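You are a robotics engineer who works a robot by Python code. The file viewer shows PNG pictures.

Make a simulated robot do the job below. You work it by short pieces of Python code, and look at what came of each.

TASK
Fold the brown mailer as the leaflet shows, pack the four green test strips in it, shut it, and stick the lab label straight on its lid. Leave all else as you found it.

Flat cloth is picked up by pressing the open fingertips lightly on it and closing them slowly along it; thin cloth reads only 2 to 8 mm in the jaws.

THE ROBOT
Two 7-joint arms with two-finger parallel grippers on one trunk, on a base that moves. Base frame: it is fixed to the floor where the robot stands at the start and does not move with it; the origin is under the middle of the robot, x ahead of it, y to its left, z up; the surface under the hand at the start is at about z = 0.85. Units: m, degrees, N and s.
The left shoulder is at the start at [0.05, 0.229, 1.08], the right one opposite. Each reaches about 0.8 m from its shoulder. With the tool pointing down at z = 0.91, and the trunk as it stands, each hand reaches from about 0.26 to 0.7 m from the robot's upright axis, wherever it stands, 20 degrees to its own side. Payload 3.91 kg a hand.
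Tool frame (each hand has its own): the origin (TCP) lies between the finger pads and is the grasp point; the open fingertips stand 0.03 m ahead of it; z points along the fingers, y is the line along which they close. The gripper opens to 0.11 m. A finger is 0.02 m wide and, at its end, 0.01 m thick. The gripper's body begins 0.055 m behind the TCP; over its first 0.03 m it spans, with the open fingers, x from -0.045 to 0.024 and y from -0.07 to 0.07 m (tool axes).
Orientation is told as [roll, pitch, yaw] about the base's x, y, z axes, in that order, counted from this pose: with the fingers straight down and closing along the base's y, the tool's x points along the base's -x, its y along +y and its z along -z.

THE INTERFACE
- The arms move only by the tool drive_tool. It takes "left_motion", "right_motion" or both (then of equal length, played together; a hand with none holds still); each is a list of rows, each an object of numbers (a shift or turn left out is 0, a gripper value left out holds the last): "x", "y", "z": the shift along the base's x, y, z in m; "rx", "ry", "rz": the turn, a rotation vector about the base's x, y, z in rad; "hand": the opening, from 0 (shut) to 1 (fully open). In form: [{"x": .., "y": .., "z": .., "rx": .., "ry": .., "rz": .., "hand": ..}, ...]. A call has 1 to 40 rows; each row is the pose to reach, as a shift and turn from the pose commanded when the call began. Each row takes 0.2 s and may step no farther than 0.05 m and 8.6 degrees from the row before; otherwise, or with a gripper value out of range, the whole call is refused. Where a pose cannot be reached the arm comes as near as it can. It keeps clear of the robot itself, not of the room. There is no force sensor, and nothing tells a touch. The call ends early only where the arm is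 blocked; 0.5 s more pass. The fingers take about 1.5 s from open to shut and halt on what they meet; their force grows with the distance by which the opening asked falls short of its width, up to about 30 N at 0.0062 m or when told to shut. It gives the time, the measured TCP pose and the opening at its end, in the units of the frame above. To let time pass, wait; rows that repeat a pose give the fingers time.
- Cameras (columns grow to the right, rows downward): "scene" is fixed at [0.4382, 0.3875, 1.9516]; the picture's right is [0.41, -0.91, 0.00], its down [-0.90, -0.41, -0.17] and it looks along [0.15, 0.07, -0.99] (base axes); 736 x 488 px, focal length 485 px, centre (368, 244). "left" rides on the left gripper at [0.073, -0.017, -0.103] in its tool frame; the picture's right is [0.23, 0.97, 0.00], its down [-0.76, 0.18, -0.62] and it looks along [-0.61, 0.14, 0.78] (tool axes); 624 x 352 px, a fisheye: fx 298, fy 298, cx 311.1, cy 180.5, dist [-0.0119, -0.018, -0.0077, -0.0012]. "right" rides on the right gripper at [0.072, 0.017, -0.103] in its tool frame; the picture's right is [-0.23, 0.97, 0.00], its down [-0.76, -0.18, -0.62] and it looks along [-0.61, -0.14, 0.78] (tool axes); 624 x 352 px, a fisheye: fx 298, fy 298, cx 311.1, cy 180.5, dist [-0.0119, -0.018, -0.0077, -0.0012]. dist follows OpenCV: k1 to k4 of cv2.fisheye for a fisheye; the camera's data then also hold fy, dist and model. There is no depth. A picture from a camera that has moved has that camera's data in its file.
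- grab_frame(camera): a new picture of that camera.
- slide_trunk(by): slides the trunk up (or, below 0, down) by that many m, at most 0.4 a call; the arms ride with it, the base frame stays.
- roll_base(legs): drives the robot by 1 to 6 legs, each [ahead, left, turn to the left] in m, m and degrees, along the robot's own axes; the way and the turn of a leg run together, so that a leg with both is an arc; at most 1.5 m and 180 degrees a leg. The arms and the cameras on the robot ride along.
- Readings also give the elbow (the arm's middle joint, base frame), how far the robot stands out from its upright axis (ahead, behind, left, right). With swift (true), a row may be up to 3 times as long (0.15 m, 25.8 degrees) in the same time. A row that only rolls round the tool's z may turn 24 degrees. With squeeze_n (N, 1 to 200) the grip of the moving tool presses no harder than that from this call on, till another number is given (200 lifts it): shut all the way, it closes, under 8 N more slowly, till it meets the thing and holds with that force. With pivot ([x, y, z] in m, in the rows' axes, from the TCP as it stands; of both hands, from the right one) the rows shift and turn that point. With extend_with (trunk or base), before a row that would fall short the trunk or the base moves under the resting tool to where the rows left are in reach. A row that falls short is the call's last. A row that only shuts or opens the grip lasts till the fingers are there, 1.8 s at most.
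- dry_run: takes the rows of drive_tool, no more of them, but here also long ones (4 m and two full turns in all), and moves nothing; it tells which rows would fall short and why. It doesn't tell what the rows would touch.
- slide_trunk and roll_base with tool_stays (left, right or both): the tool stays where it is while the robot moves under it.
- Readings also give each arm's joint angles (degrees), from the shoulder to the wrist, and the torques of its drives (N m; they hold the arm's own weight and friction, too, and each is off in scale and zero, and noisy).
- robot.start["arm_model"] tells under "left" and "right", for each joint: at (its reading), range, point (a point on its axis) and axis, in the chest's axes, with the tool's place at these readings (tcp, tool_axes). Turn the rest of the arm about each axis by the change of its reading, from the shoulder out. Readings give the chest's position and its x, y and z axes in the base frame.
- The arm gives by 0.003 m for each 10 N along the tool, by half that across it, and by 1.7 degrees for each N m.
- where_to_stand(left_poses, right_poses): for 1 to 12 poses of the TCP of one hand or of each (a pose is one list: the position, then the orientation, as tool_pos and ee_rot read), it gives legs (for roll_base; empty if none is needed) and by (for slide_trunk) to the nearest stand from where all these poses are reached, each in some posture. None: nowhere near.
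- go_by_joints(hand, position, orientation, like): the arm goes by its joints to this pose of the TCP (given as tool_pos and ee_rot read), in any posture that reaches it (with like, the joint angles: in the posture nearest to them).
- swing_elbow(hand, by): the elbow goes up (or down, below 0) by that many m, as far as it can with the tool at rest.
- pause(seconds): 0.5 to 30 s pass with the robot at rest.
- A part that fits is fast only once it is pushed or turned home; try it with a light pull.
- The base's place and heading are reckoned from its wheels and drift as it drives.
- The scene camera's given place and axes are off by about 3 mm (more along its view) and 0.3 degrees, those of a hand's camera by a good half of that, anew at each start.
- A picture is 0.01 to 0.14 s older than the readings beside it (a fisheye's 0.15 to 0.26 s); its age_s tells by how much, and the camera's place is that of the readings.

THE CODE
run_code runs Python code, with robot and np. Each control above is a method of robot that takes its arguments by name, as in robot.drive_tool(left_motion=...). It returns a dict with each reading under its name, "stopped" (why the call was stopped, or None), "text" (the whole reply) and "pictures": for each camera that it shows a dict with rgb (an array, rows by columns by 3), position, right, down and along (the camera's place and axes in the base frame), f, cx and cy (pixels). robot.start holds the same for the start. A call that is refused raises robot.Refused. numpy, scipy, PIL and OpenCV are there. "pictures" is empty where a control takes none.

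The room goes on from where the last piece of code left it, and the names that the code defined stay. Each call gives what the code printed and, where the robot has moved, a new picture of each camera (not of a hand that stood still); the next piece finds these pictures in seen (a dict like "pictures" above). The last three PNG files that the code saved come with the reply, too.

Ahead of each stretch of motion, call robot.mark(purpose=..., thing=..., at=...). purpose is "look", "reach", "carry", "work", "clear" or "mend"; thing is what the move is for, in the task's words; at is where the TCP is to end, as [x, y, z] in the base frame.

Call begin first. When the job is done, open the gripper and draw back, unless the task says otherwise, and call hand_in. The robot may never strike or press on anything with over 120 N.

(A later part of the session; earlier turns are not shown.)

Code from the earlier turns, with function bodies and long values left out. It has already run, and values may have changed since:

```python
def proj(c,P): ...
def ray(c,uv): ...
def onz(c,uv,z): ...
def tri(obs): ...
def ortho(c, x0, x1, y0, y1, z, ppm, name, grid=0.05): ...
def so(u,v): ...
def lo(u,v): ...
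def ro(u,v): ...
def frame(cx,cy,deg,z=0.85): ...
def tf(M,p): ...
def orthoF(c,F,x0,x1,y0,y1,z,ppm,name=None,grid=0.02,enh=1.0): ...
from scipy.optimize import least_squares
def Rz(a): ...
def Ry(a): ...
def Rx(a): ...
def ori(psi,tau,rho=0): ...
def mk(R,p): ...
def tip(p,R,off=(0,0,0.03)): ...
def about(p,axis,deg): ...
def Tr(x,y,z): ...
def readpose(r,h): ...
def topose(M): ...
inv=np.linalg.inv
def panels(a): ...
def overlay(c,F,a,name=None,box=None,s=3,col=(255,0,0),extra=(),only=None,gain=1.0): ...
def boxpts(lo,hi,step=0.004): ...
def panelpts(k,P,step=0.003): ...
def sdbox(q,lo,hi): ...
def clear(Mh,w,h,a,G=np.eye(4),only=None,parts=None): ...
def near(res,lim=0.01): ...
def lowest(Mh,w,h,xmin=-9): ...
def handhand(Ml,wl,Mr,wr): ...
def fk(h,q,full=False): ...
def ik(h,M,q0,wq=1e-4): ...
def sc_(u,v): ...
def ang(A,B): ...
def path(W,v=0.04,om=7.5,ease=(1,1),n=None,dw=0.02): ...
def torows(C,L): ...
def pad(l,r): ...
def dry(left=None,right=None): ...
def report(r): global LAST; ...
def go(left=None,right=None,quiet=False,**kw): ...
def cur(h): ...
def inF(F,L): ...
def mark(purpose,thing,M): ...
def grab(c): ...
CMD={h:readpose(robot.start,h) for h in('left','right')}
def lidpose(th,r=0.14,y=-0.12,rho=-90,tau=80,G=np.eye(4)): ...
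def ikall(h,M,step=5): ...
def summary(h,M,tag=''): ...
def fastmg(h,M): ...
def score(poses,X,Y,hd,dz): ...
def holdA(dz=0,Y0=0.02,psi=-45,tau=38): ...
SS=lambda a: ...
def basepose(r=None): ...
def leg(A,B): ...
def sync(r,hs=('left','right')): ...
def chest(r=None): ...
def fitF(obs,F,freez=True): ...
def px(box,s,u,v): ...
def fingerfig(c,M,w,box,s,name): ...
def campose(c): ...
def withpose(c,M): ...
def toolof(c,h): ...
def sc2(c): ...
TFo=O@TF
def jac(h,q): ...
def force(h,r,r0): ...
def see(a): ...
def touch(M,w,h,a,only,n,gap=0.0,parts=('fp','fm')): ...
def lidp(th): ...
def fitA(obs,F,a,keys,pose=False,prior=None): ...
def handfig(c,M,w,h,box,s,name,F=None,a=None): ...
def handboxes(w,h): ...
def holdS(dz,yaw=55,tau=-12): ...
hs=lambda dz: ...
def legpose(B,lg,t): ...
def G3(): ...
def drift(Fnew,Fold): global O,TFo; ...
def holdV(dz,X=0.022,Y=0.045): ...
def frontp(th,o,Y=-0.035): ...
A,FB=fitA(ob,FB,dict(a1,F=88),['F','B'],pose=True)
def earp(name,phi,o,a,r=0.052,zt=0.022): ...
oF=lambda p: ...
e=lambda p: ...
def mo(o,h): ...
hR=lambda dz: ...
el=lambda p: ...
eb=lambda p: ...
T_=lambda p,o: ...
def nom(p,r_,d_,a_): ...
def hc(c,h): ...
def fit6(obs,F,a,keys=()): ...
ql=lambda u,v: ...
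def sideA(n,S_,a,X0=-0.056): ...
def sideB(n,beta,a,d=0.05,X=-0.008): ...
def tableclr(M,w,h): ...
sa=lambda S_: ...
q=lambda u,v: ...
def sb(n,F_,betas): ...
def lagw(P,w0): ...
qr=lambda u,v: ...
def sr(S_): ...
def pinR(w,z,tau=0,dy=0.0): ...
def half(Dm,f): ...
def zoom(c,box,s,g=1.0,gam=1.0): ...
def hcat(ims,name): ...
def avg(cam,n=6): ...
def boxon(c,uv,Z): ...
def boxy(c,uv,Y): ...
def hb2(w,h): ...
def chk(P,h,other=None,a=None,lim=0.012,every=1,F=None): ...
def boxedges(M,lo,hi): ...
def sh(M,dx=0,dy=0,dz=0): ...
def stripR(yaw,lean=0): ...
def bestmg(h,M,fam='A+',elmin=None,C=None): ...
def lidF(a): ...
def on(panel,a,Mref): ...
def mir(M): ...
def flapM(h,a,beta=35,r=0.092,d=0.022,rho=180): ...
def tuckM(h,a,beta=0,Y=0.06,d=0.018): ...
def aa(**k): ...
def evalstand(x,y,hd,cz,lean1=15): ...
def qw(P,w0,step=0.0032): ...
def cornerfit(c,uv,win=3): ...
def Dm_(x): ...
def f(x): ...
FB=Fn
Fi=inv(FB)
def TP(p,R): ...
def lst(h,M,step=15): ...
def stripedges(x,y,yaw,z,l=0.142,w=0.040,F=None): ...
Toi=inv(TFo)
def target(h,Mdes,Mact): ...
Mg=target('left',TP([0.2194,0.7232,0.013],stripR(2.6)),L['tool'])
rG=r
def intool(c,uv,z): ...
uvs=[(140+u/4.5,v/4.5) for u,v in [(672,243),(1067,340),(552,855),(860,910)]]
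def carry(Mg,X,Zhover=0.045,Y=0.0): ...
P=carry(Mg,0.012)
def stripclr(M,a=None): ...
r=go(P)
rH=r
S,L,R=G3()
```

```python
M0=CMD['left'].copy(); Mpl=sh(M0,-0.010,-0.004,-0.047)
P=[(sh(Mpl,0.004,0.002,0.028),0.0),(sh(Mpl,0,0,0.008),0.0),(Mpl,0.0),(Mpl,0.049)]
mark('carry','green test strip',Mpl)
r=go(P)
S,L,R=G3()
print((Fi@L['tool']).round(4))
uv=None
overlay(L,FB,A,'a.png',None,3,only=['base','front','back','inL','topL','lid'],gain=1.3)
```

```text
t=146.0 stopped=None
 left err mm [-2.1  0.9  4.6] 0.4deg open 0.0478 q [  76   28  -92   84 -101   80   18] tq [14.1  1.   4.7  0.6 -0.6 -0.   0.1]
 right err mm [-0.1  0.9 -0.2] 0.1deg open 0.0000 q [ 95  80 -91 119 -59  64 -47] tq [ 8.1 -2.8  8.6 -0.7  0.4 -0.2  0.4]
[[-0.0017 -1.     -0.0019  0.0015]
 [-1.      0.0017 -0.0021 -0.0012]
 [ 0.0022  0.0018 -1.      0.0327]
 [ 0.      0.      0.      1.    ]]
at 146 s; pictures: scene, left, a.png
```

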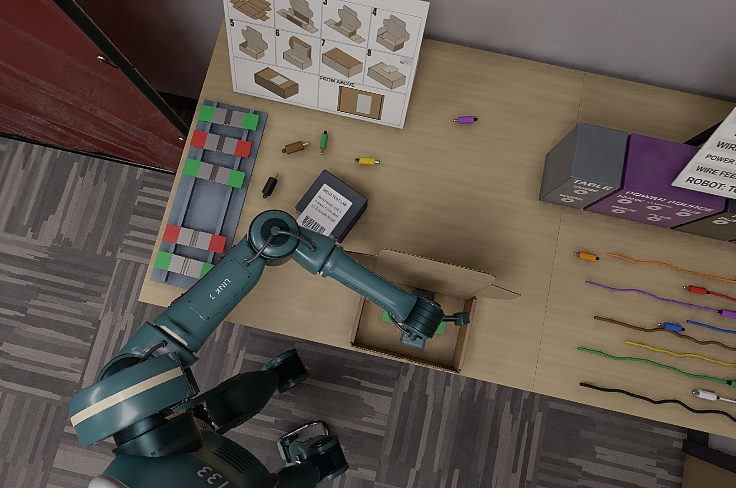

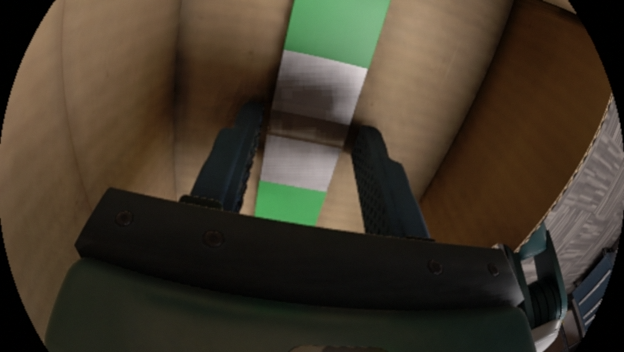

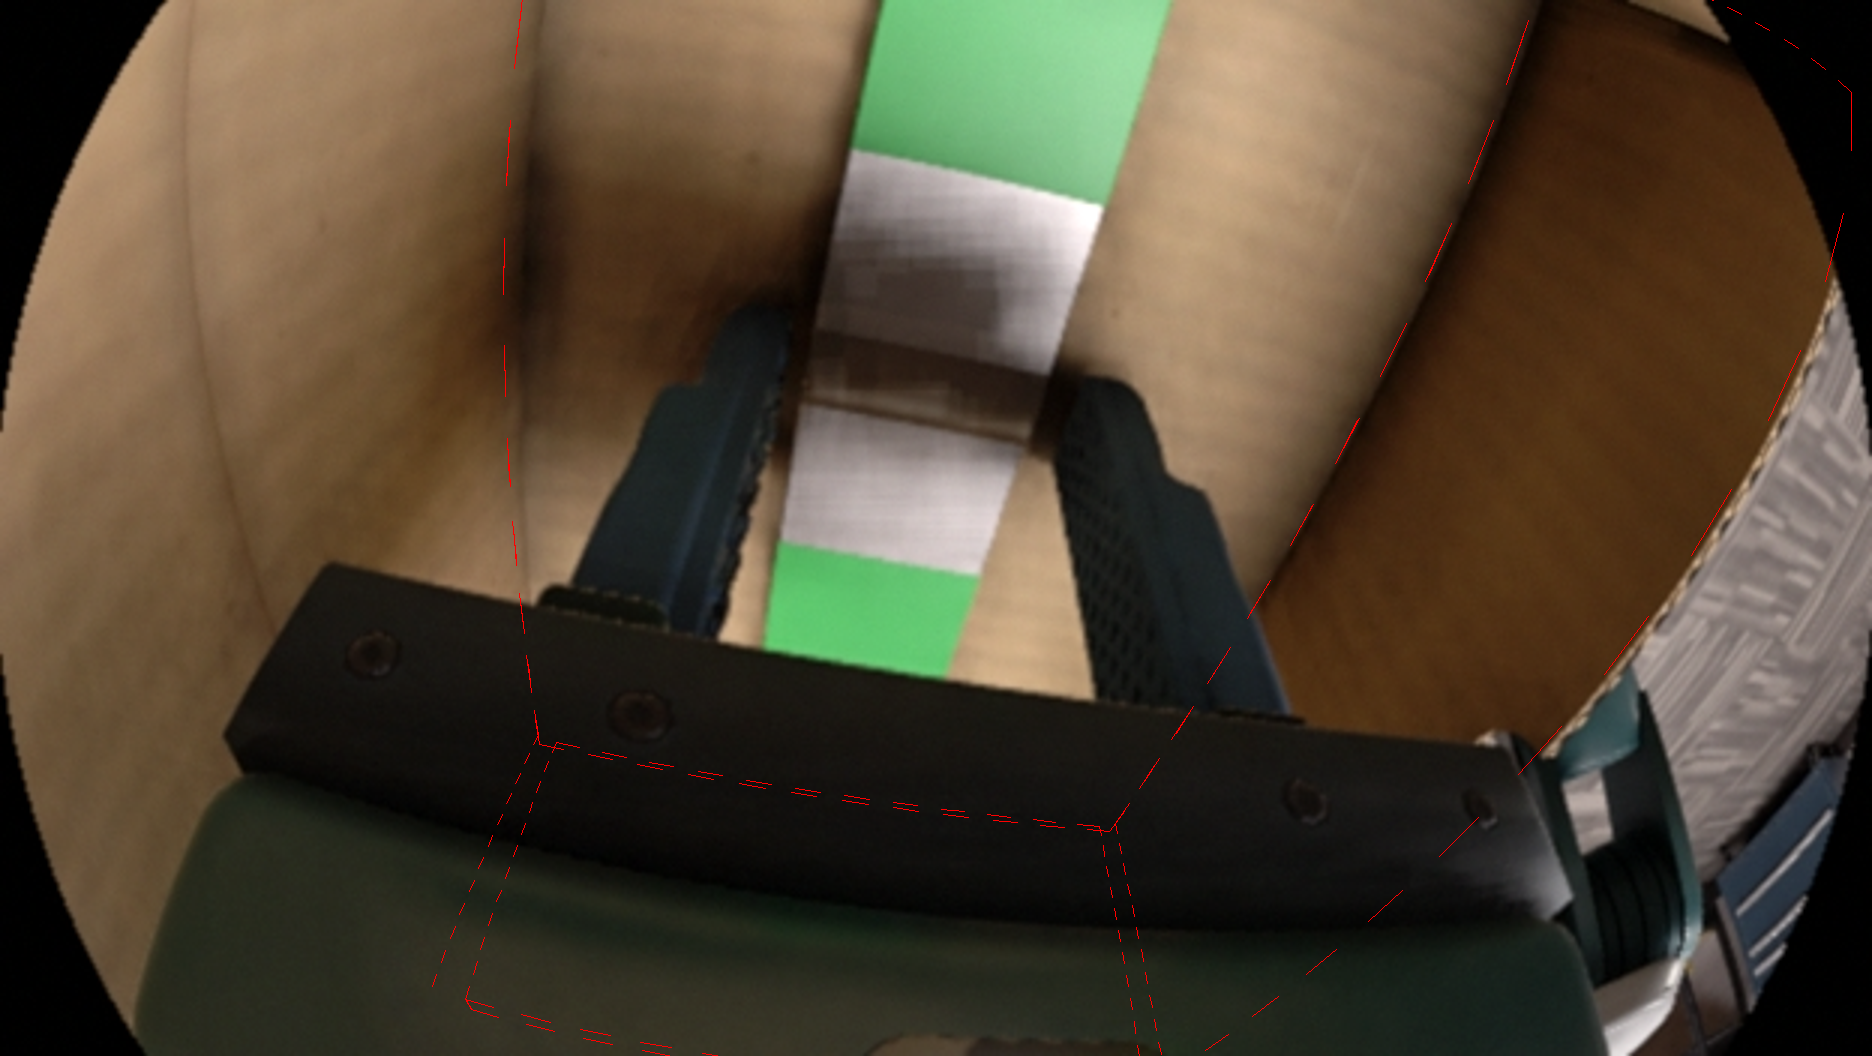

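```python
uvs=[np.array(u)/3 for u in [(853,150),(1102,206),(780,542),(980,577)]]
for z in (0.023,0.025,0.027):
    Q=np.array([intool(L,u,z) for u in uvs]); print(z,Q.mean(0).round(4),np.linalg.norm(Q[0]-Q[1]).round(4),np.linalg.norm(Q[2]-Q[3]).round(4),np.linalg.norm(Q[0]+Q[1]-Q[2]-Q[3]).round(4)/2)
Mpl0=CMD['left'].copy()
def back(gx,gy,gyaw,Zh=0.062,w=0.049):
    p=tf(Toi@CMD['left'],[0,0,0.03]); R0_=(Toi@CMD['left'])[:3,:3]
    W=[(CMD['left'],w),(TP([p[0]-0.002,p[1]+0.002,0.055],R0_),w),(TP([p[0]-0.008,p[1]+0.03,0.10],R0_),w),(TP([0.085,0.37,0.118],stripR(0)),w),(TP([0.125+0.1*(gx-0.22),0.49,0.125],stripR(0)),w),(TP([gx*0.72+0.04,gy-0.075,0.112],stripR(gyaw)),w),(TP([gx,gy,Zh],stripR(gyaw)),w)]
    return path(W,v=0.046)
P=back(0.461,0.725,2.3)
for i,(M,w) in enumerate(P): print(i,tf(Toi@M,[0,0,0.03]).round(3),near(clear(Fi@M,w,'left',A),0.022))
print(dry(P))
```

```text
0.023 [ 0.0041 -0.0019  0.023 ] 0.0359 0.0366 0.07085
0.025 [ 0.003  -0.0017  0.025 ] 0.0364 0.0372 0.072
0.027 [ 0.0019 -0.0014  0.027 ] 0.037 0.0378 0.07315
0 [0.097 0.196 0.02 ] {'fp/base': 18.5, 'fm/base': 18.5}
1 [0.094 0.2   0.065] {}
2 [0.089 0.226 0.1  ] {}
3 [0.084 0.27  0.109] {}
4 [0.082 0.314 0.114] {}
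5 [0.083 0.359 0.117] {}
6 [0.095 0.402 0.12 ] {}
7 [0.116 0.442 0.123] {}
8 [0.141 0.479 0.125] {}
9 [0.169 0.513 0.125] {}
10 [0.204 0.542 0.124] {}
11 [0.241 0.567 0.122] {}
12 [0.279 0.591 0.12 ] {}
13 [0.318 0.613 0.117] {}
14 [0.356 0.638 0.114] {}
15 [0.391 0.665 0.107] {}
16 [0.423 0.691 0.09 ] {}
17 [0.448 0.713 0.072] {}
18 [0.461 0.725 0.062] {}
every row is in reach
at 146 s; pictures: scene
```

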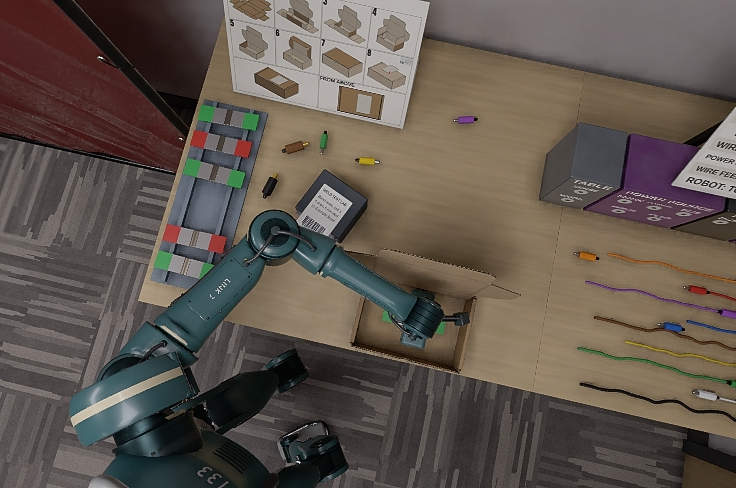

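```python
mark('reach','green test strip',TP([0.461,0.725,0.019],stripR(2.3)))
r=go(P)
S,L,R=G3()
ex=sum([stripedges(*v,0.025,0.1375,0.0368) for v in ((0.461,0.722,2.3),(0.3205,0.72,-2))],[])
overlay(L,FB,None,'a.png',None,3,extra=ex)
print((Toi@L['tool']).round(4))
```

```text
t=150.5 stopped=None
 left err mm [-0.6  2.4 -1.6] 0.3deg open 0.0487 q [ 72  83 -84  44 -82  80 -77] tq [ 6.7  4.7  4.2  0.3 -0.1 -0.   0.1]
 right err mm [ 0.4  0.7 -0.4] 0.1deg open 0.0000 q [ 94  80 -91 119 -59  64 -48] tq [ 8.3 -2.3  8.8 -0.3  0.3 -0.2  0.4]
[[ 0.0417 -0.9992  0.002   0.4614]
 [-0.9991 -0.0417 -0.0015  0.728 ]
 [ 0.0015 -0.002  -1.      0.0931]
 [ 0.      0.      0.      1.    ]]
at 151 s; pictures: scene, left, a.png
```

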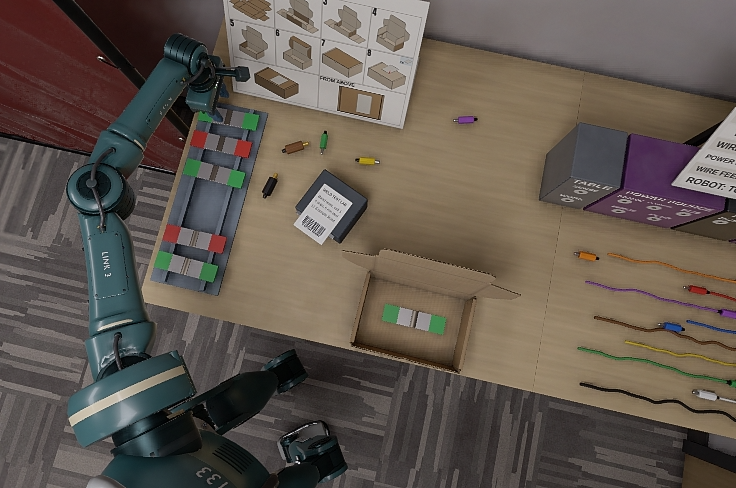

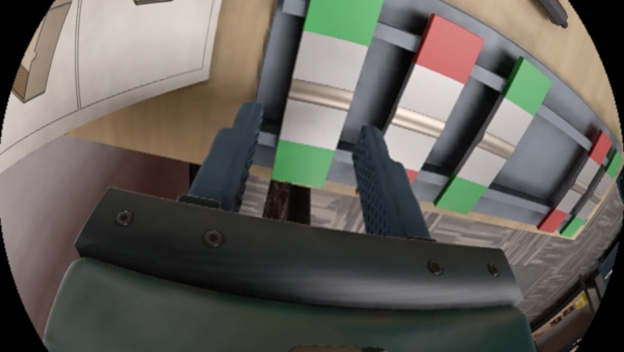

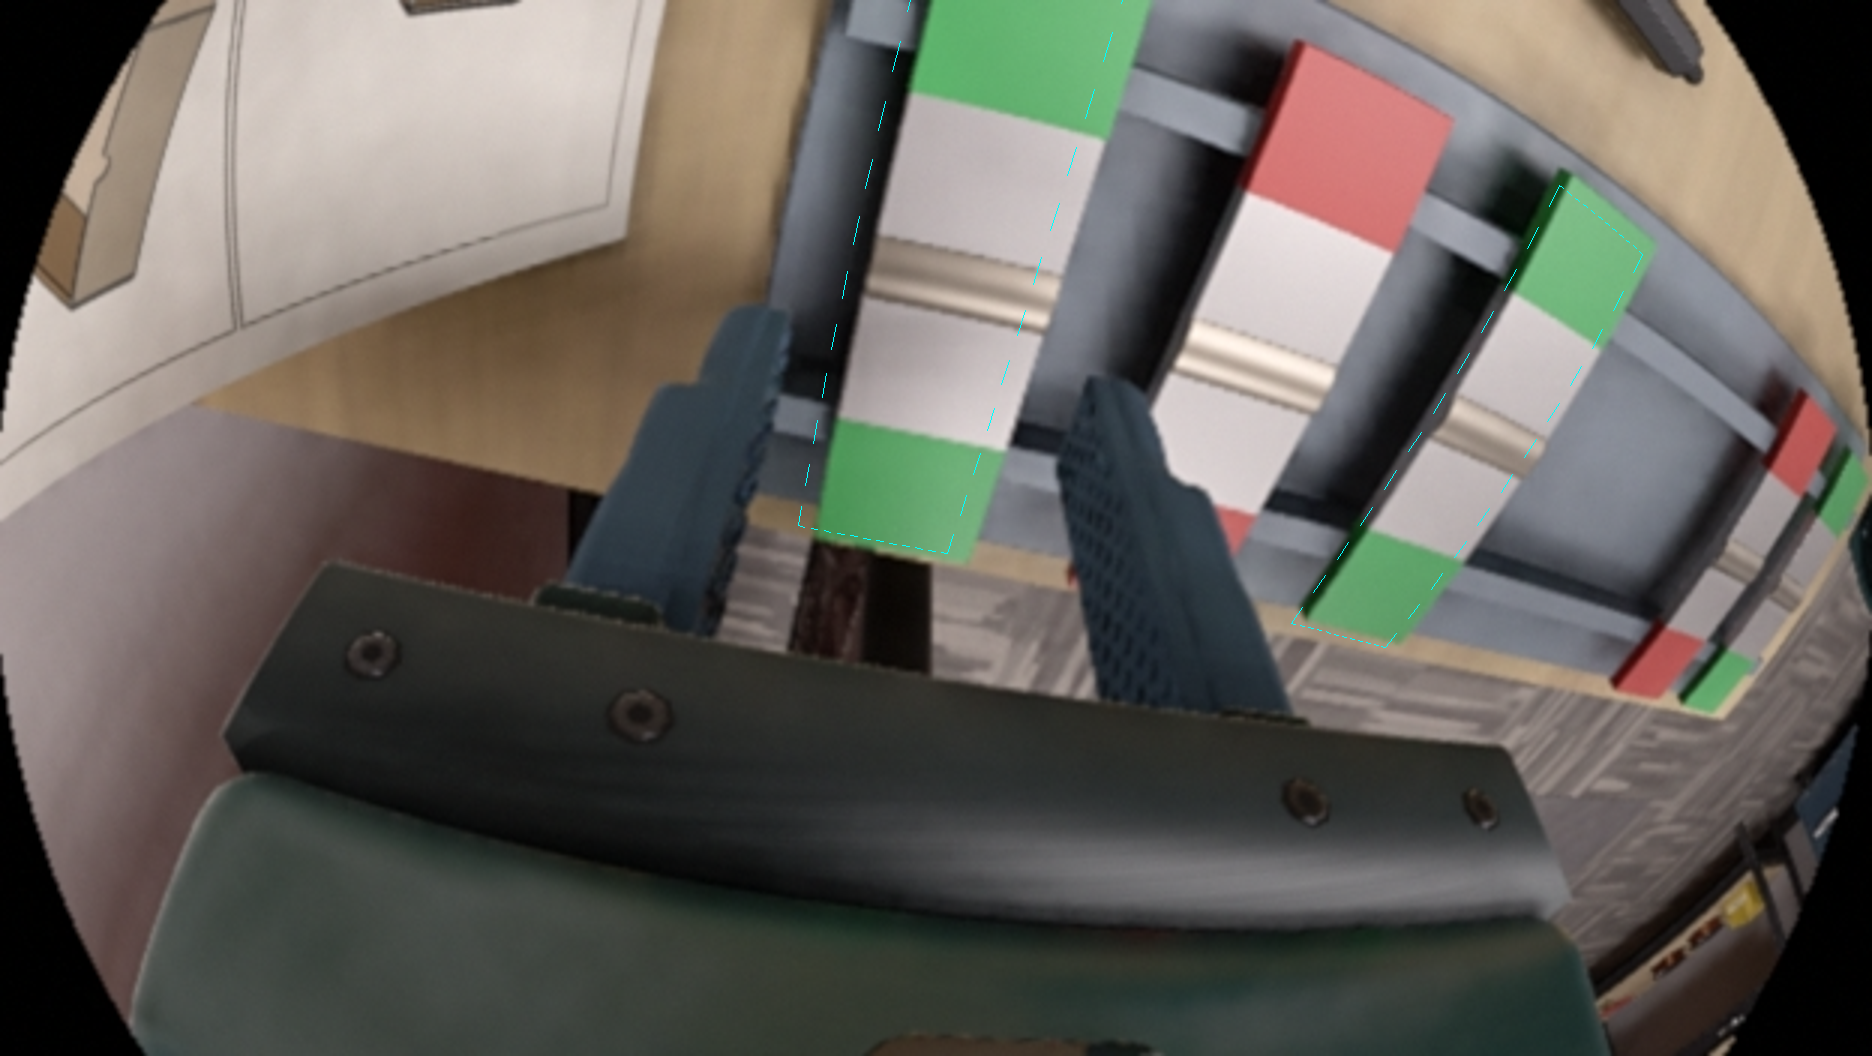

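```python
def fitstrip(c,uvs,z0=0.025):
    "uvs: near-left, near-right, far-left, far-right of the grey part; returns x,y,yaw,z in the table frame"
    Q=np.array([[0.0184,-0.036,0],[-0.0184,-0.036,0],[0.0184,0.036,0],[-0.0184,0.036,0]])
    p0=tf(Toi,onz(c,np.mean(uvs,0),TFo[2,3]+z0))
    f=lambda x:(proj(c,tf(TFo@Tr(x[0],x[1],x[3])@mk(Rz(x[2]),[0,0,0]),Q))-uvs).ravel()
    s=least_squares(f,[p0[0],p0[1],0,z0],x_scale=[0.001,0.001,0.5,0.001]); return s.x,np.abs(s.fun).max()
x,e=fitstrip(L,np.array([(910,93),(1103,136),(838,420),(1003,452)])/3); print(x.round(4),e)
x3,e=fitstrip(L,np.array([(1513,292),(1604,347),(1370,531),(1463,563)])/3); print('G3',x3.round(4),e)
Mg=target('left',TP([x[0],x[1],x[3]-0.0072],stripR(x[2])),L['tool'])
P=[(Tr(0,0,0.028)@Mg,0.049),(Tr(0,0,0.008)@Mg,0.049),(Mg,0.049),(Mg,0.0)]
mark('reach','green test strip',Mg)
r=go(P); rG=r
S,L,R=G3()
print((Toi@L['tool']).round(4))
zoom(L,(140,0,480,240),4.5).save('a.png')
```

```text
[0.457  0.7215 2.8574 0.0279] 0.7771114071284231
G3 [ 0.3208  0.7153 -1.0698  0.0292] 0.4887013368144153
t=152.4 stopped=None
 left err mm [-0.6  2.4 -0.8] 0.2deg open 0.0373 q [ 66  81 -86  43 -77  73 -76] tq [ 7.2  6.5  4.  -0.5 -0.1  0.1  0.1]
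 right err mm [-0.4 -0.7 -0.2] 0.0deg open 0.0000 q [ 94  80 -91 119 -59  64 -48] tq [ 8.5 -2.6  8.8 -0.6  0.3 -0.2  0.4]
[[ 0.0478 -0.9989  0.0031  0.4583]
 [-0.9988 -0.0478 -0.0006  0.7221]
 [ 0.0007 -0.0031 -1.      0.0507]
 [ 0.      0.      0.      1.    ]]
at 152 s; pictures: scene, left, a.png
```

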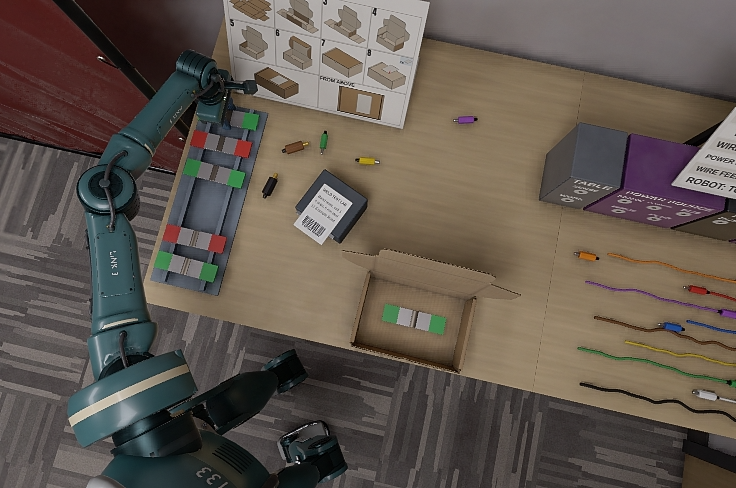

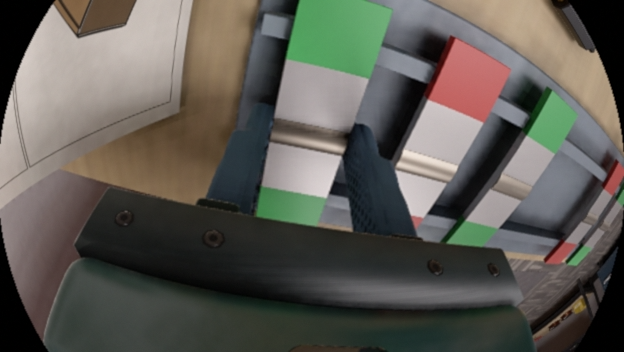

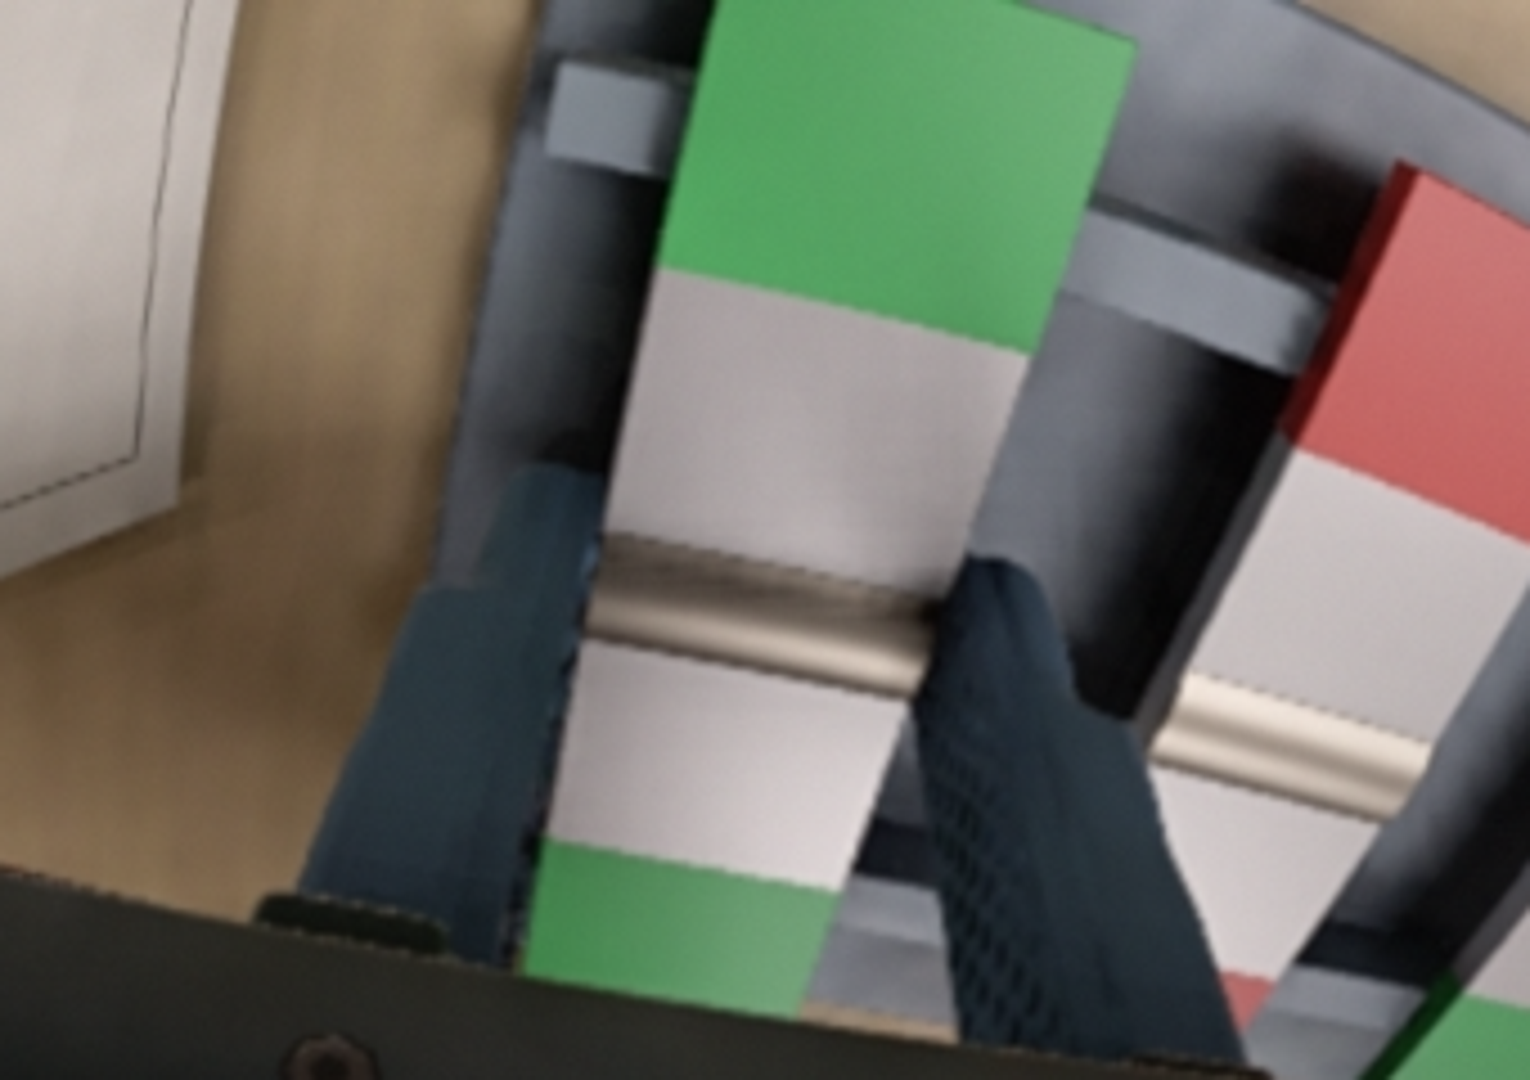

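```python
def heldz(c,uvs):
    Q=np.array([intool(c,u,0.025) for u in uvs]); l=np.linalg.norm(Q[0]+Q[1]-Q[2]-Q[3])/2
    z=-0.103+0.128*0.072/l; Q=np.array([intool(c,u,z) for u in uvs]); return Q.mean(0)
hz=heldz(L,[(140+u/4.5,v/4.5) for u,v in [(657,267),(1030,355),(543,838),(838,892)]]); print(hz.round(4))
assert 0.019<hz[2]<0.026
def carry2(Mg,Mpl):
    p=tf(Toi@Mg,[0,0,0.03]); q=tf(Toi@Mpl,[0,0,0.03]); R1=(Toi@Mpl)[:3,:3]; gx,gy=p[:2]
    W=[(Mg,0.0),(Tr(0,0,0.028)@Mg,0.0),(TP([gx*0.72+0.04,gy-0.075,0.112],stripR(1)),0.0),(TP([0.125+0.1*(gx-0.22),0.49,0.125],R1),0.0),(TP([0.085,0.37,0.12],R1),0.0),(TP([q[0]-0.004,q[1]+0.025,0.105],R1),0.0),(TP([q[0],q[1],0.065],R1),0.0),(Tr(0,0,0.007)@Mpl,0.0)]
    return path(W,v=0.044)+[(Mpl,0.0),(Mpl,0.049)]
Mpl=sh(Mpl0,0,-0.001,0.0100)
P=carry2(CMD['left'],Mpl)
print(min(stripclr(M)[0] for M,_ in P[:-4]),[near(clear(Fi@M,0.04,'left',A),0.015) for M,_ in P[:-3] if near(clear(Fi@M,0.04,'left',A),0.015)])
print(dry(P))
mark('carry','green test strip',Mpl)
r=go(P)
S,L,R=G3()
print((Fi@L['tool']).round(4))
zoom(L,(140,0,480,240),4.5,1.2).save('a.png')
```

```text
[-0.0012 -0.0003  0.0252]
0.0364 []
every row is in reach
t=157.1 stopped=None
 left err mm [-2.4  0.4  0.8] 0.3deg open 0.0487 q [  73   29  -86   85 -105   84   17] tq [15.2  0.8  6.1  2.6 -0.1  0.1  0.1]
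 right err mm [-0.4 -0.7 -0.2] 0.0deg open 0.0000 q [ 95  80 -91 119 -59  64 -47] tq [ 8.2 -2.5  8.8 -0.5  0.3 -0.2  0.4]
[[-0.0001 -1.     -0.0002  0.0027]
 [-1.      0.0002 -0.0036 -0.0021]
 [ 0.0035  0.0001 -1.      0.0413]
 [ 0.      0.      0.      1.    ]]
at 157 s; pictures: scene, left, a.png
```

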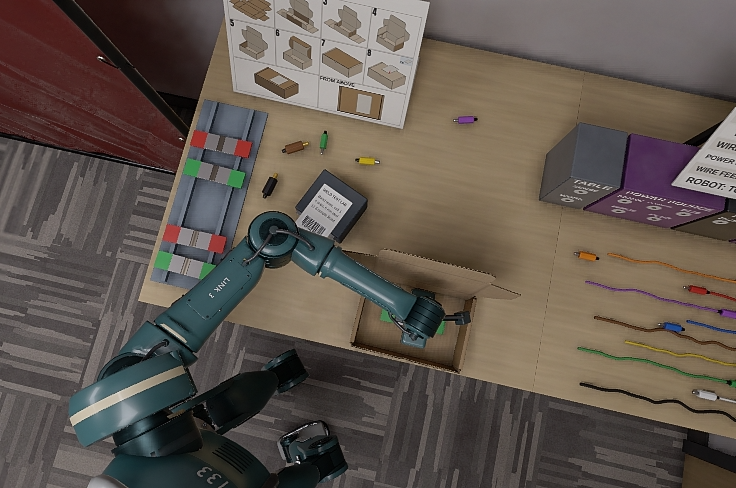

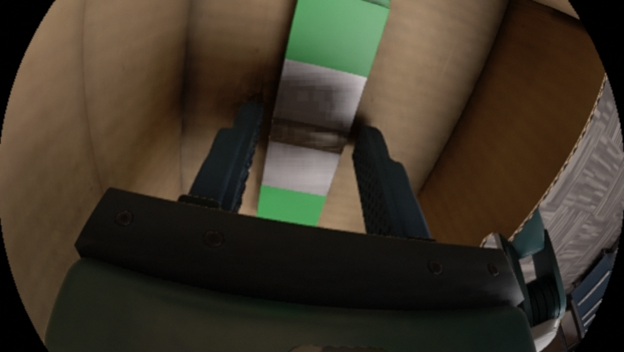

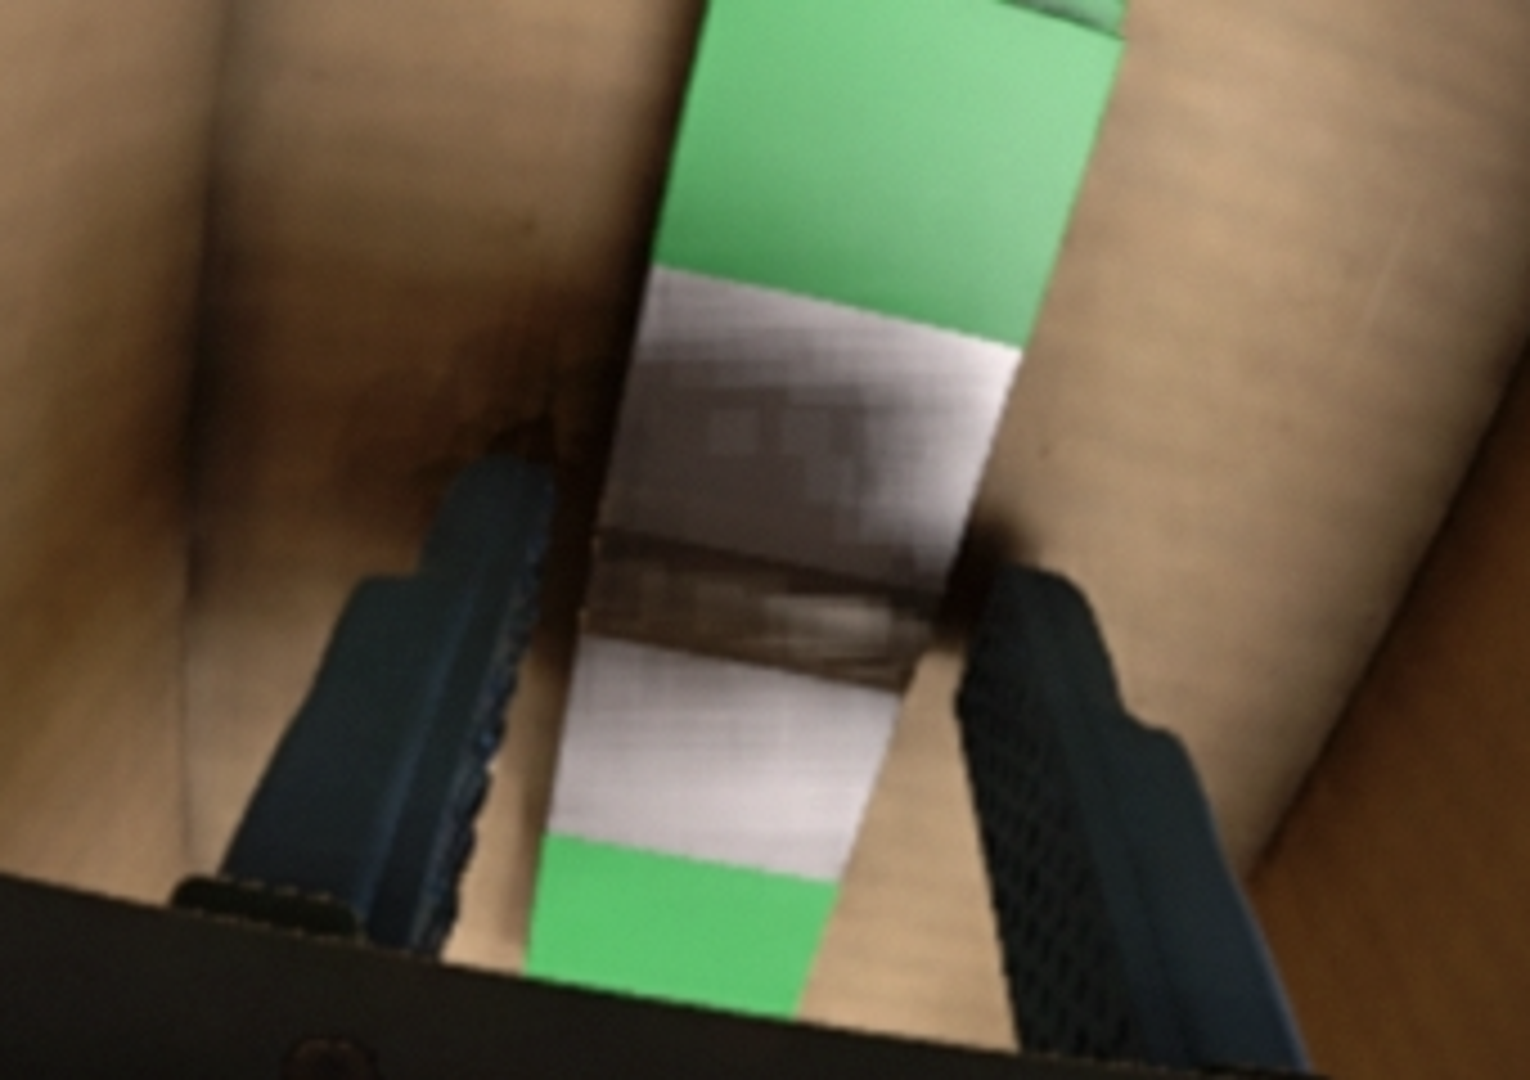

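```python
Mpl1=CMD['left'].copy()
P=back(0.3205,0.717,-1.3)
print(dry(P))
mark('reach','green test strip',TP([0.3205,0.717,0.02],stripR(-1.3)))
r=go(P)
S,L,R=G3()
def greycorners(c,guess):
    "refine the four corners of the grey part from the green mask's edges"
    return guess
overlay(L,FB,None,'a.png',None,3,extra=stripedges(0.3205,0.72,-1.3,0.027,0.072,0.0368))
print((Toi@L['tool']).round(4))
```

```text
every row is in reach
t=161.1 stopped=None
 left err mm [-0.1  2.1  0.3] 0.4deg open 0.0487 q [ 73 110 -91  94 -85  72 -56] tq [ 2.   4.7  6.2  0.4 -0.2  0.   0.1]
 right err mm [-0.5 -0.8 -0.2] 0.0deg open 0.0000 q [ 95  80 -92 119 -59  64 -48] tq [ 8.8 -2.7  8.8 -0.6  0.3 -0.2  0.4]
[[-0.023  -0.9997 -0.0051  0.3218]
 [-0.9996  0.0231 -0.0033  0.7189]
 [ 0.0034  0.005  -1.      0.0922]
 [ 0.      0.      0.      1.    ]]
at 161 s; pictures: scene, left, a.png
```

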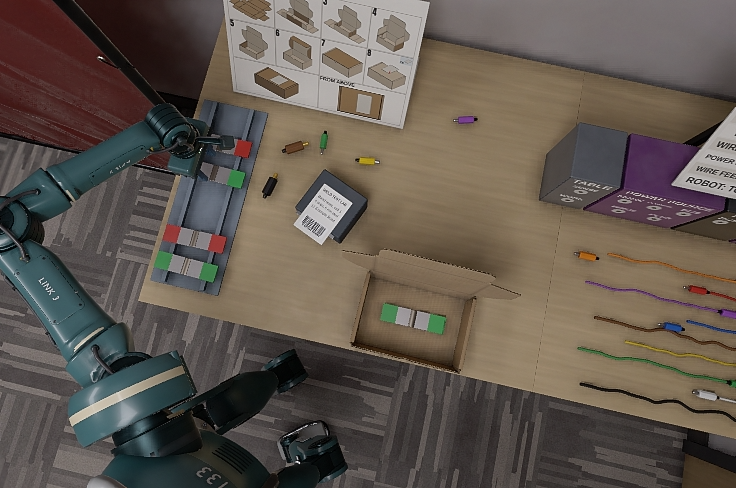

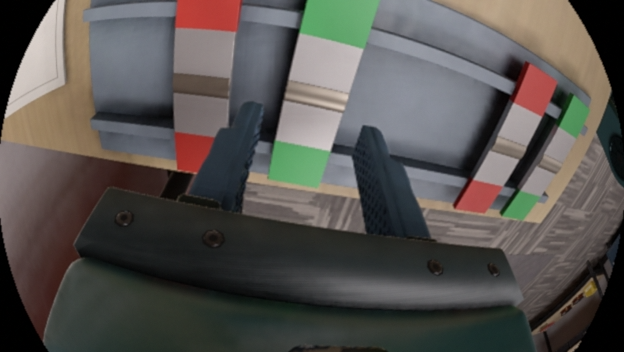

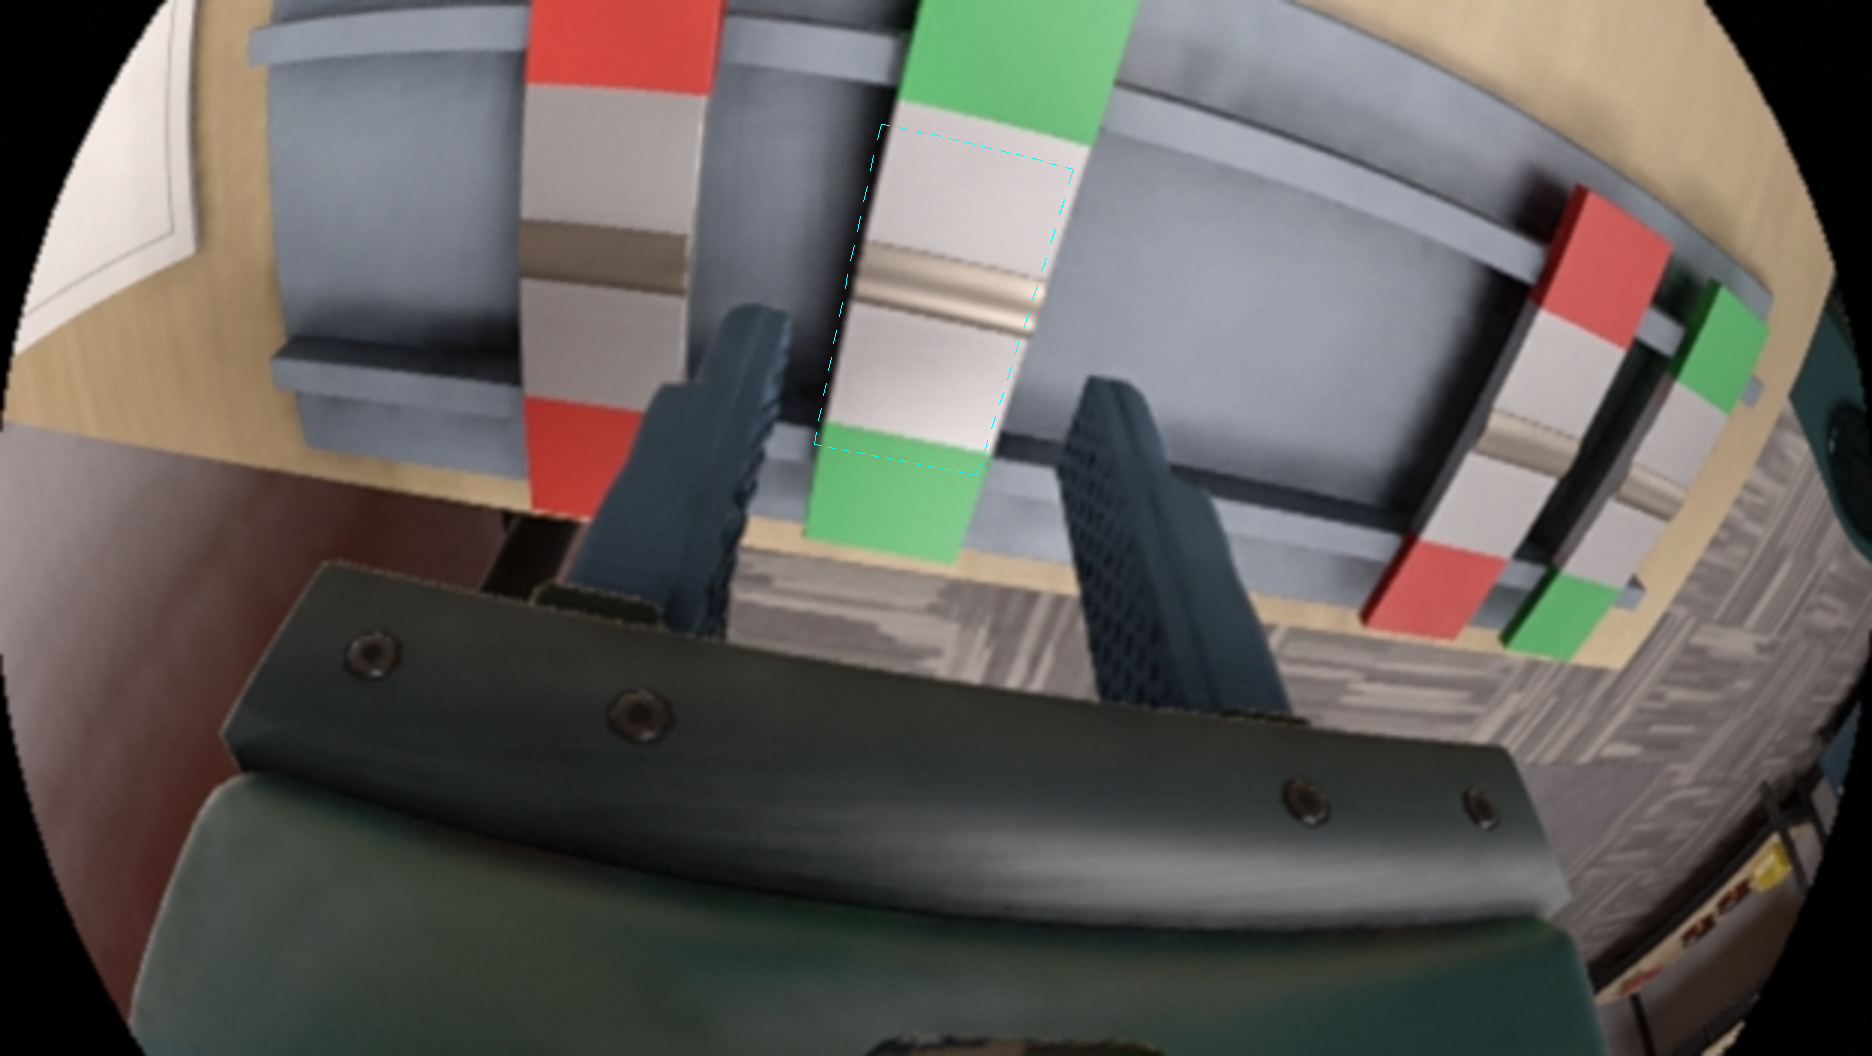

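```python
x,e=fitstrip(L,np.array([(900,100),(1092,146),(826,422),(991,456)])/3); print(x.round(4),e)
Mg=target('left',TP([x[0],x[1],x[3]-0.0082],stripR(x[2])),L['tool'])
P=[(Tr(0,0,0.028)@Mg,0.049),(Tr(0,0,0.008)@Mg,0.049),(Mg,0.049),(Mg,0.0)]
mark('reach','green test strip',Mg)
r=go(P); rG=r
S,L,R=G3()
zoom(L,(140,0,480,240),4.5).save('a.png')
```

```text
[ 0.3183  0.7148 -1.6892  0.0258] 0.4156360534061818
t=162.8 stopped=None
 left err mm [-0.7  2.7  0.3] 0.4deg open 0.0377 q [ 70 107 -97  93 -85  64 -56] tq [ 2.9  4.4  5.4  0.  -0.   0.2  0.1]
 right err mm [-0.4 -0.7 -0.2] 0.0deg open 0.0000 q [ 95  80 -92 119 -59  64 -48] tq [ 8.4 -2.7  8.7 -0.5  0.3 -0.2  0.4]
at 163 s; pictures: scene, left, a.png
```

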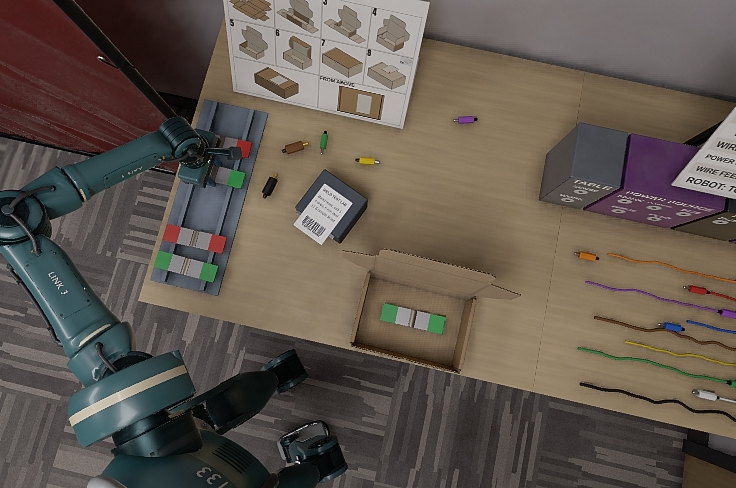

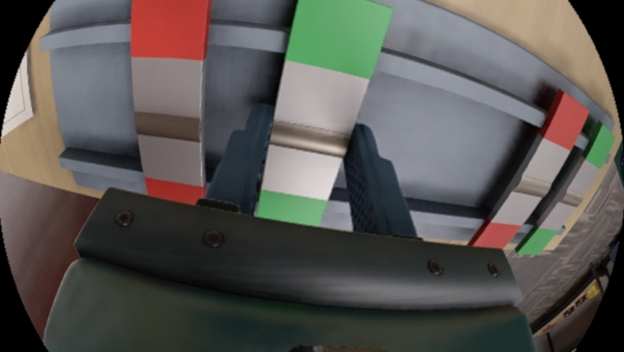

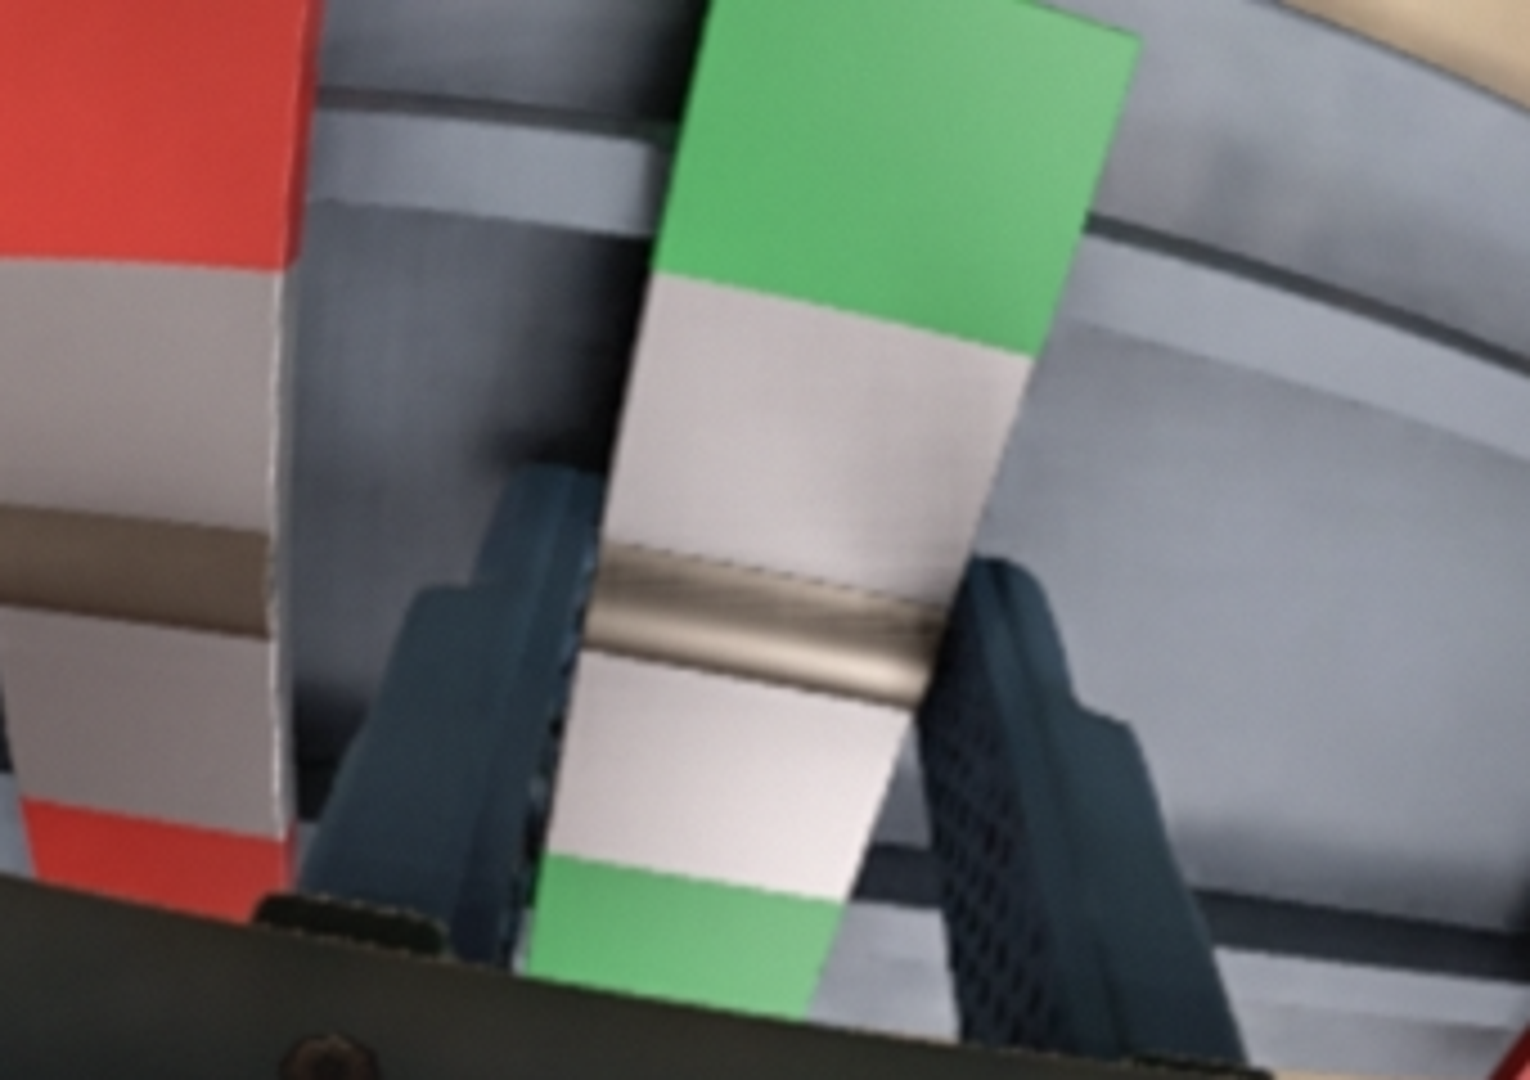

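```python
hz=heldz(L,[(140+u/4.5,v/4.5) for u,v in [(653,272),(1033,358),(545,853),(843,905)]]); print(hz.round(4))
assert 0.019<hz[2]<0.026
Mpl=sh(Mpl1,0,-0.002,0.0045)
P=carry2(CMD['left'],Mpl)
print(min(stripclr(M)[0] for M,_ in P[:-4]),[near(clear(Fi@M,0.04,'left',A),0.015) for M,_ in P[:-3] if near(clear(Fi@M,0.04,'left',A),0.015)])
t=dry(P); print(t); assert t.startswith('every')
mark('carry','green test strip',Mpl)
r=go(P)
S,L,R=G3()
print((Fi@L['tool']).round(4))
zoom(L,(140,0,480,240),4.5,1.2).save('a.png')
```

```text
[-0.0007 -0.0002  0.0221]
0.0355 []
every row is in reach
t=167.1 stopped=None
 left err mm [-3.4  0.5  1. ] 0.3deg open 0.0480 q [  73   28  -85   84 -105   85   17] tq [14.6  1.7  5.   1.5 -0.4  0.2  0.1]
 right err mm [-0.8 -0.7 -0.2] 0.1deg open 0.0000 q [ 95  80 -92 119 -59  64 -48] tq [ 8.2 -2.3  8.6 -0.5  0.3 -0.2  0.4]
[[-0.0032 -1.      0.0006  0.0011]
 [-1.      0.0032 -0.0031 -0.0058]
 [ 0.003  -0.0006 -1.      0.0464]
 [ 0.      0.      0.      1.    ]]
at 167 s; pictures: scene, left, a.png
```

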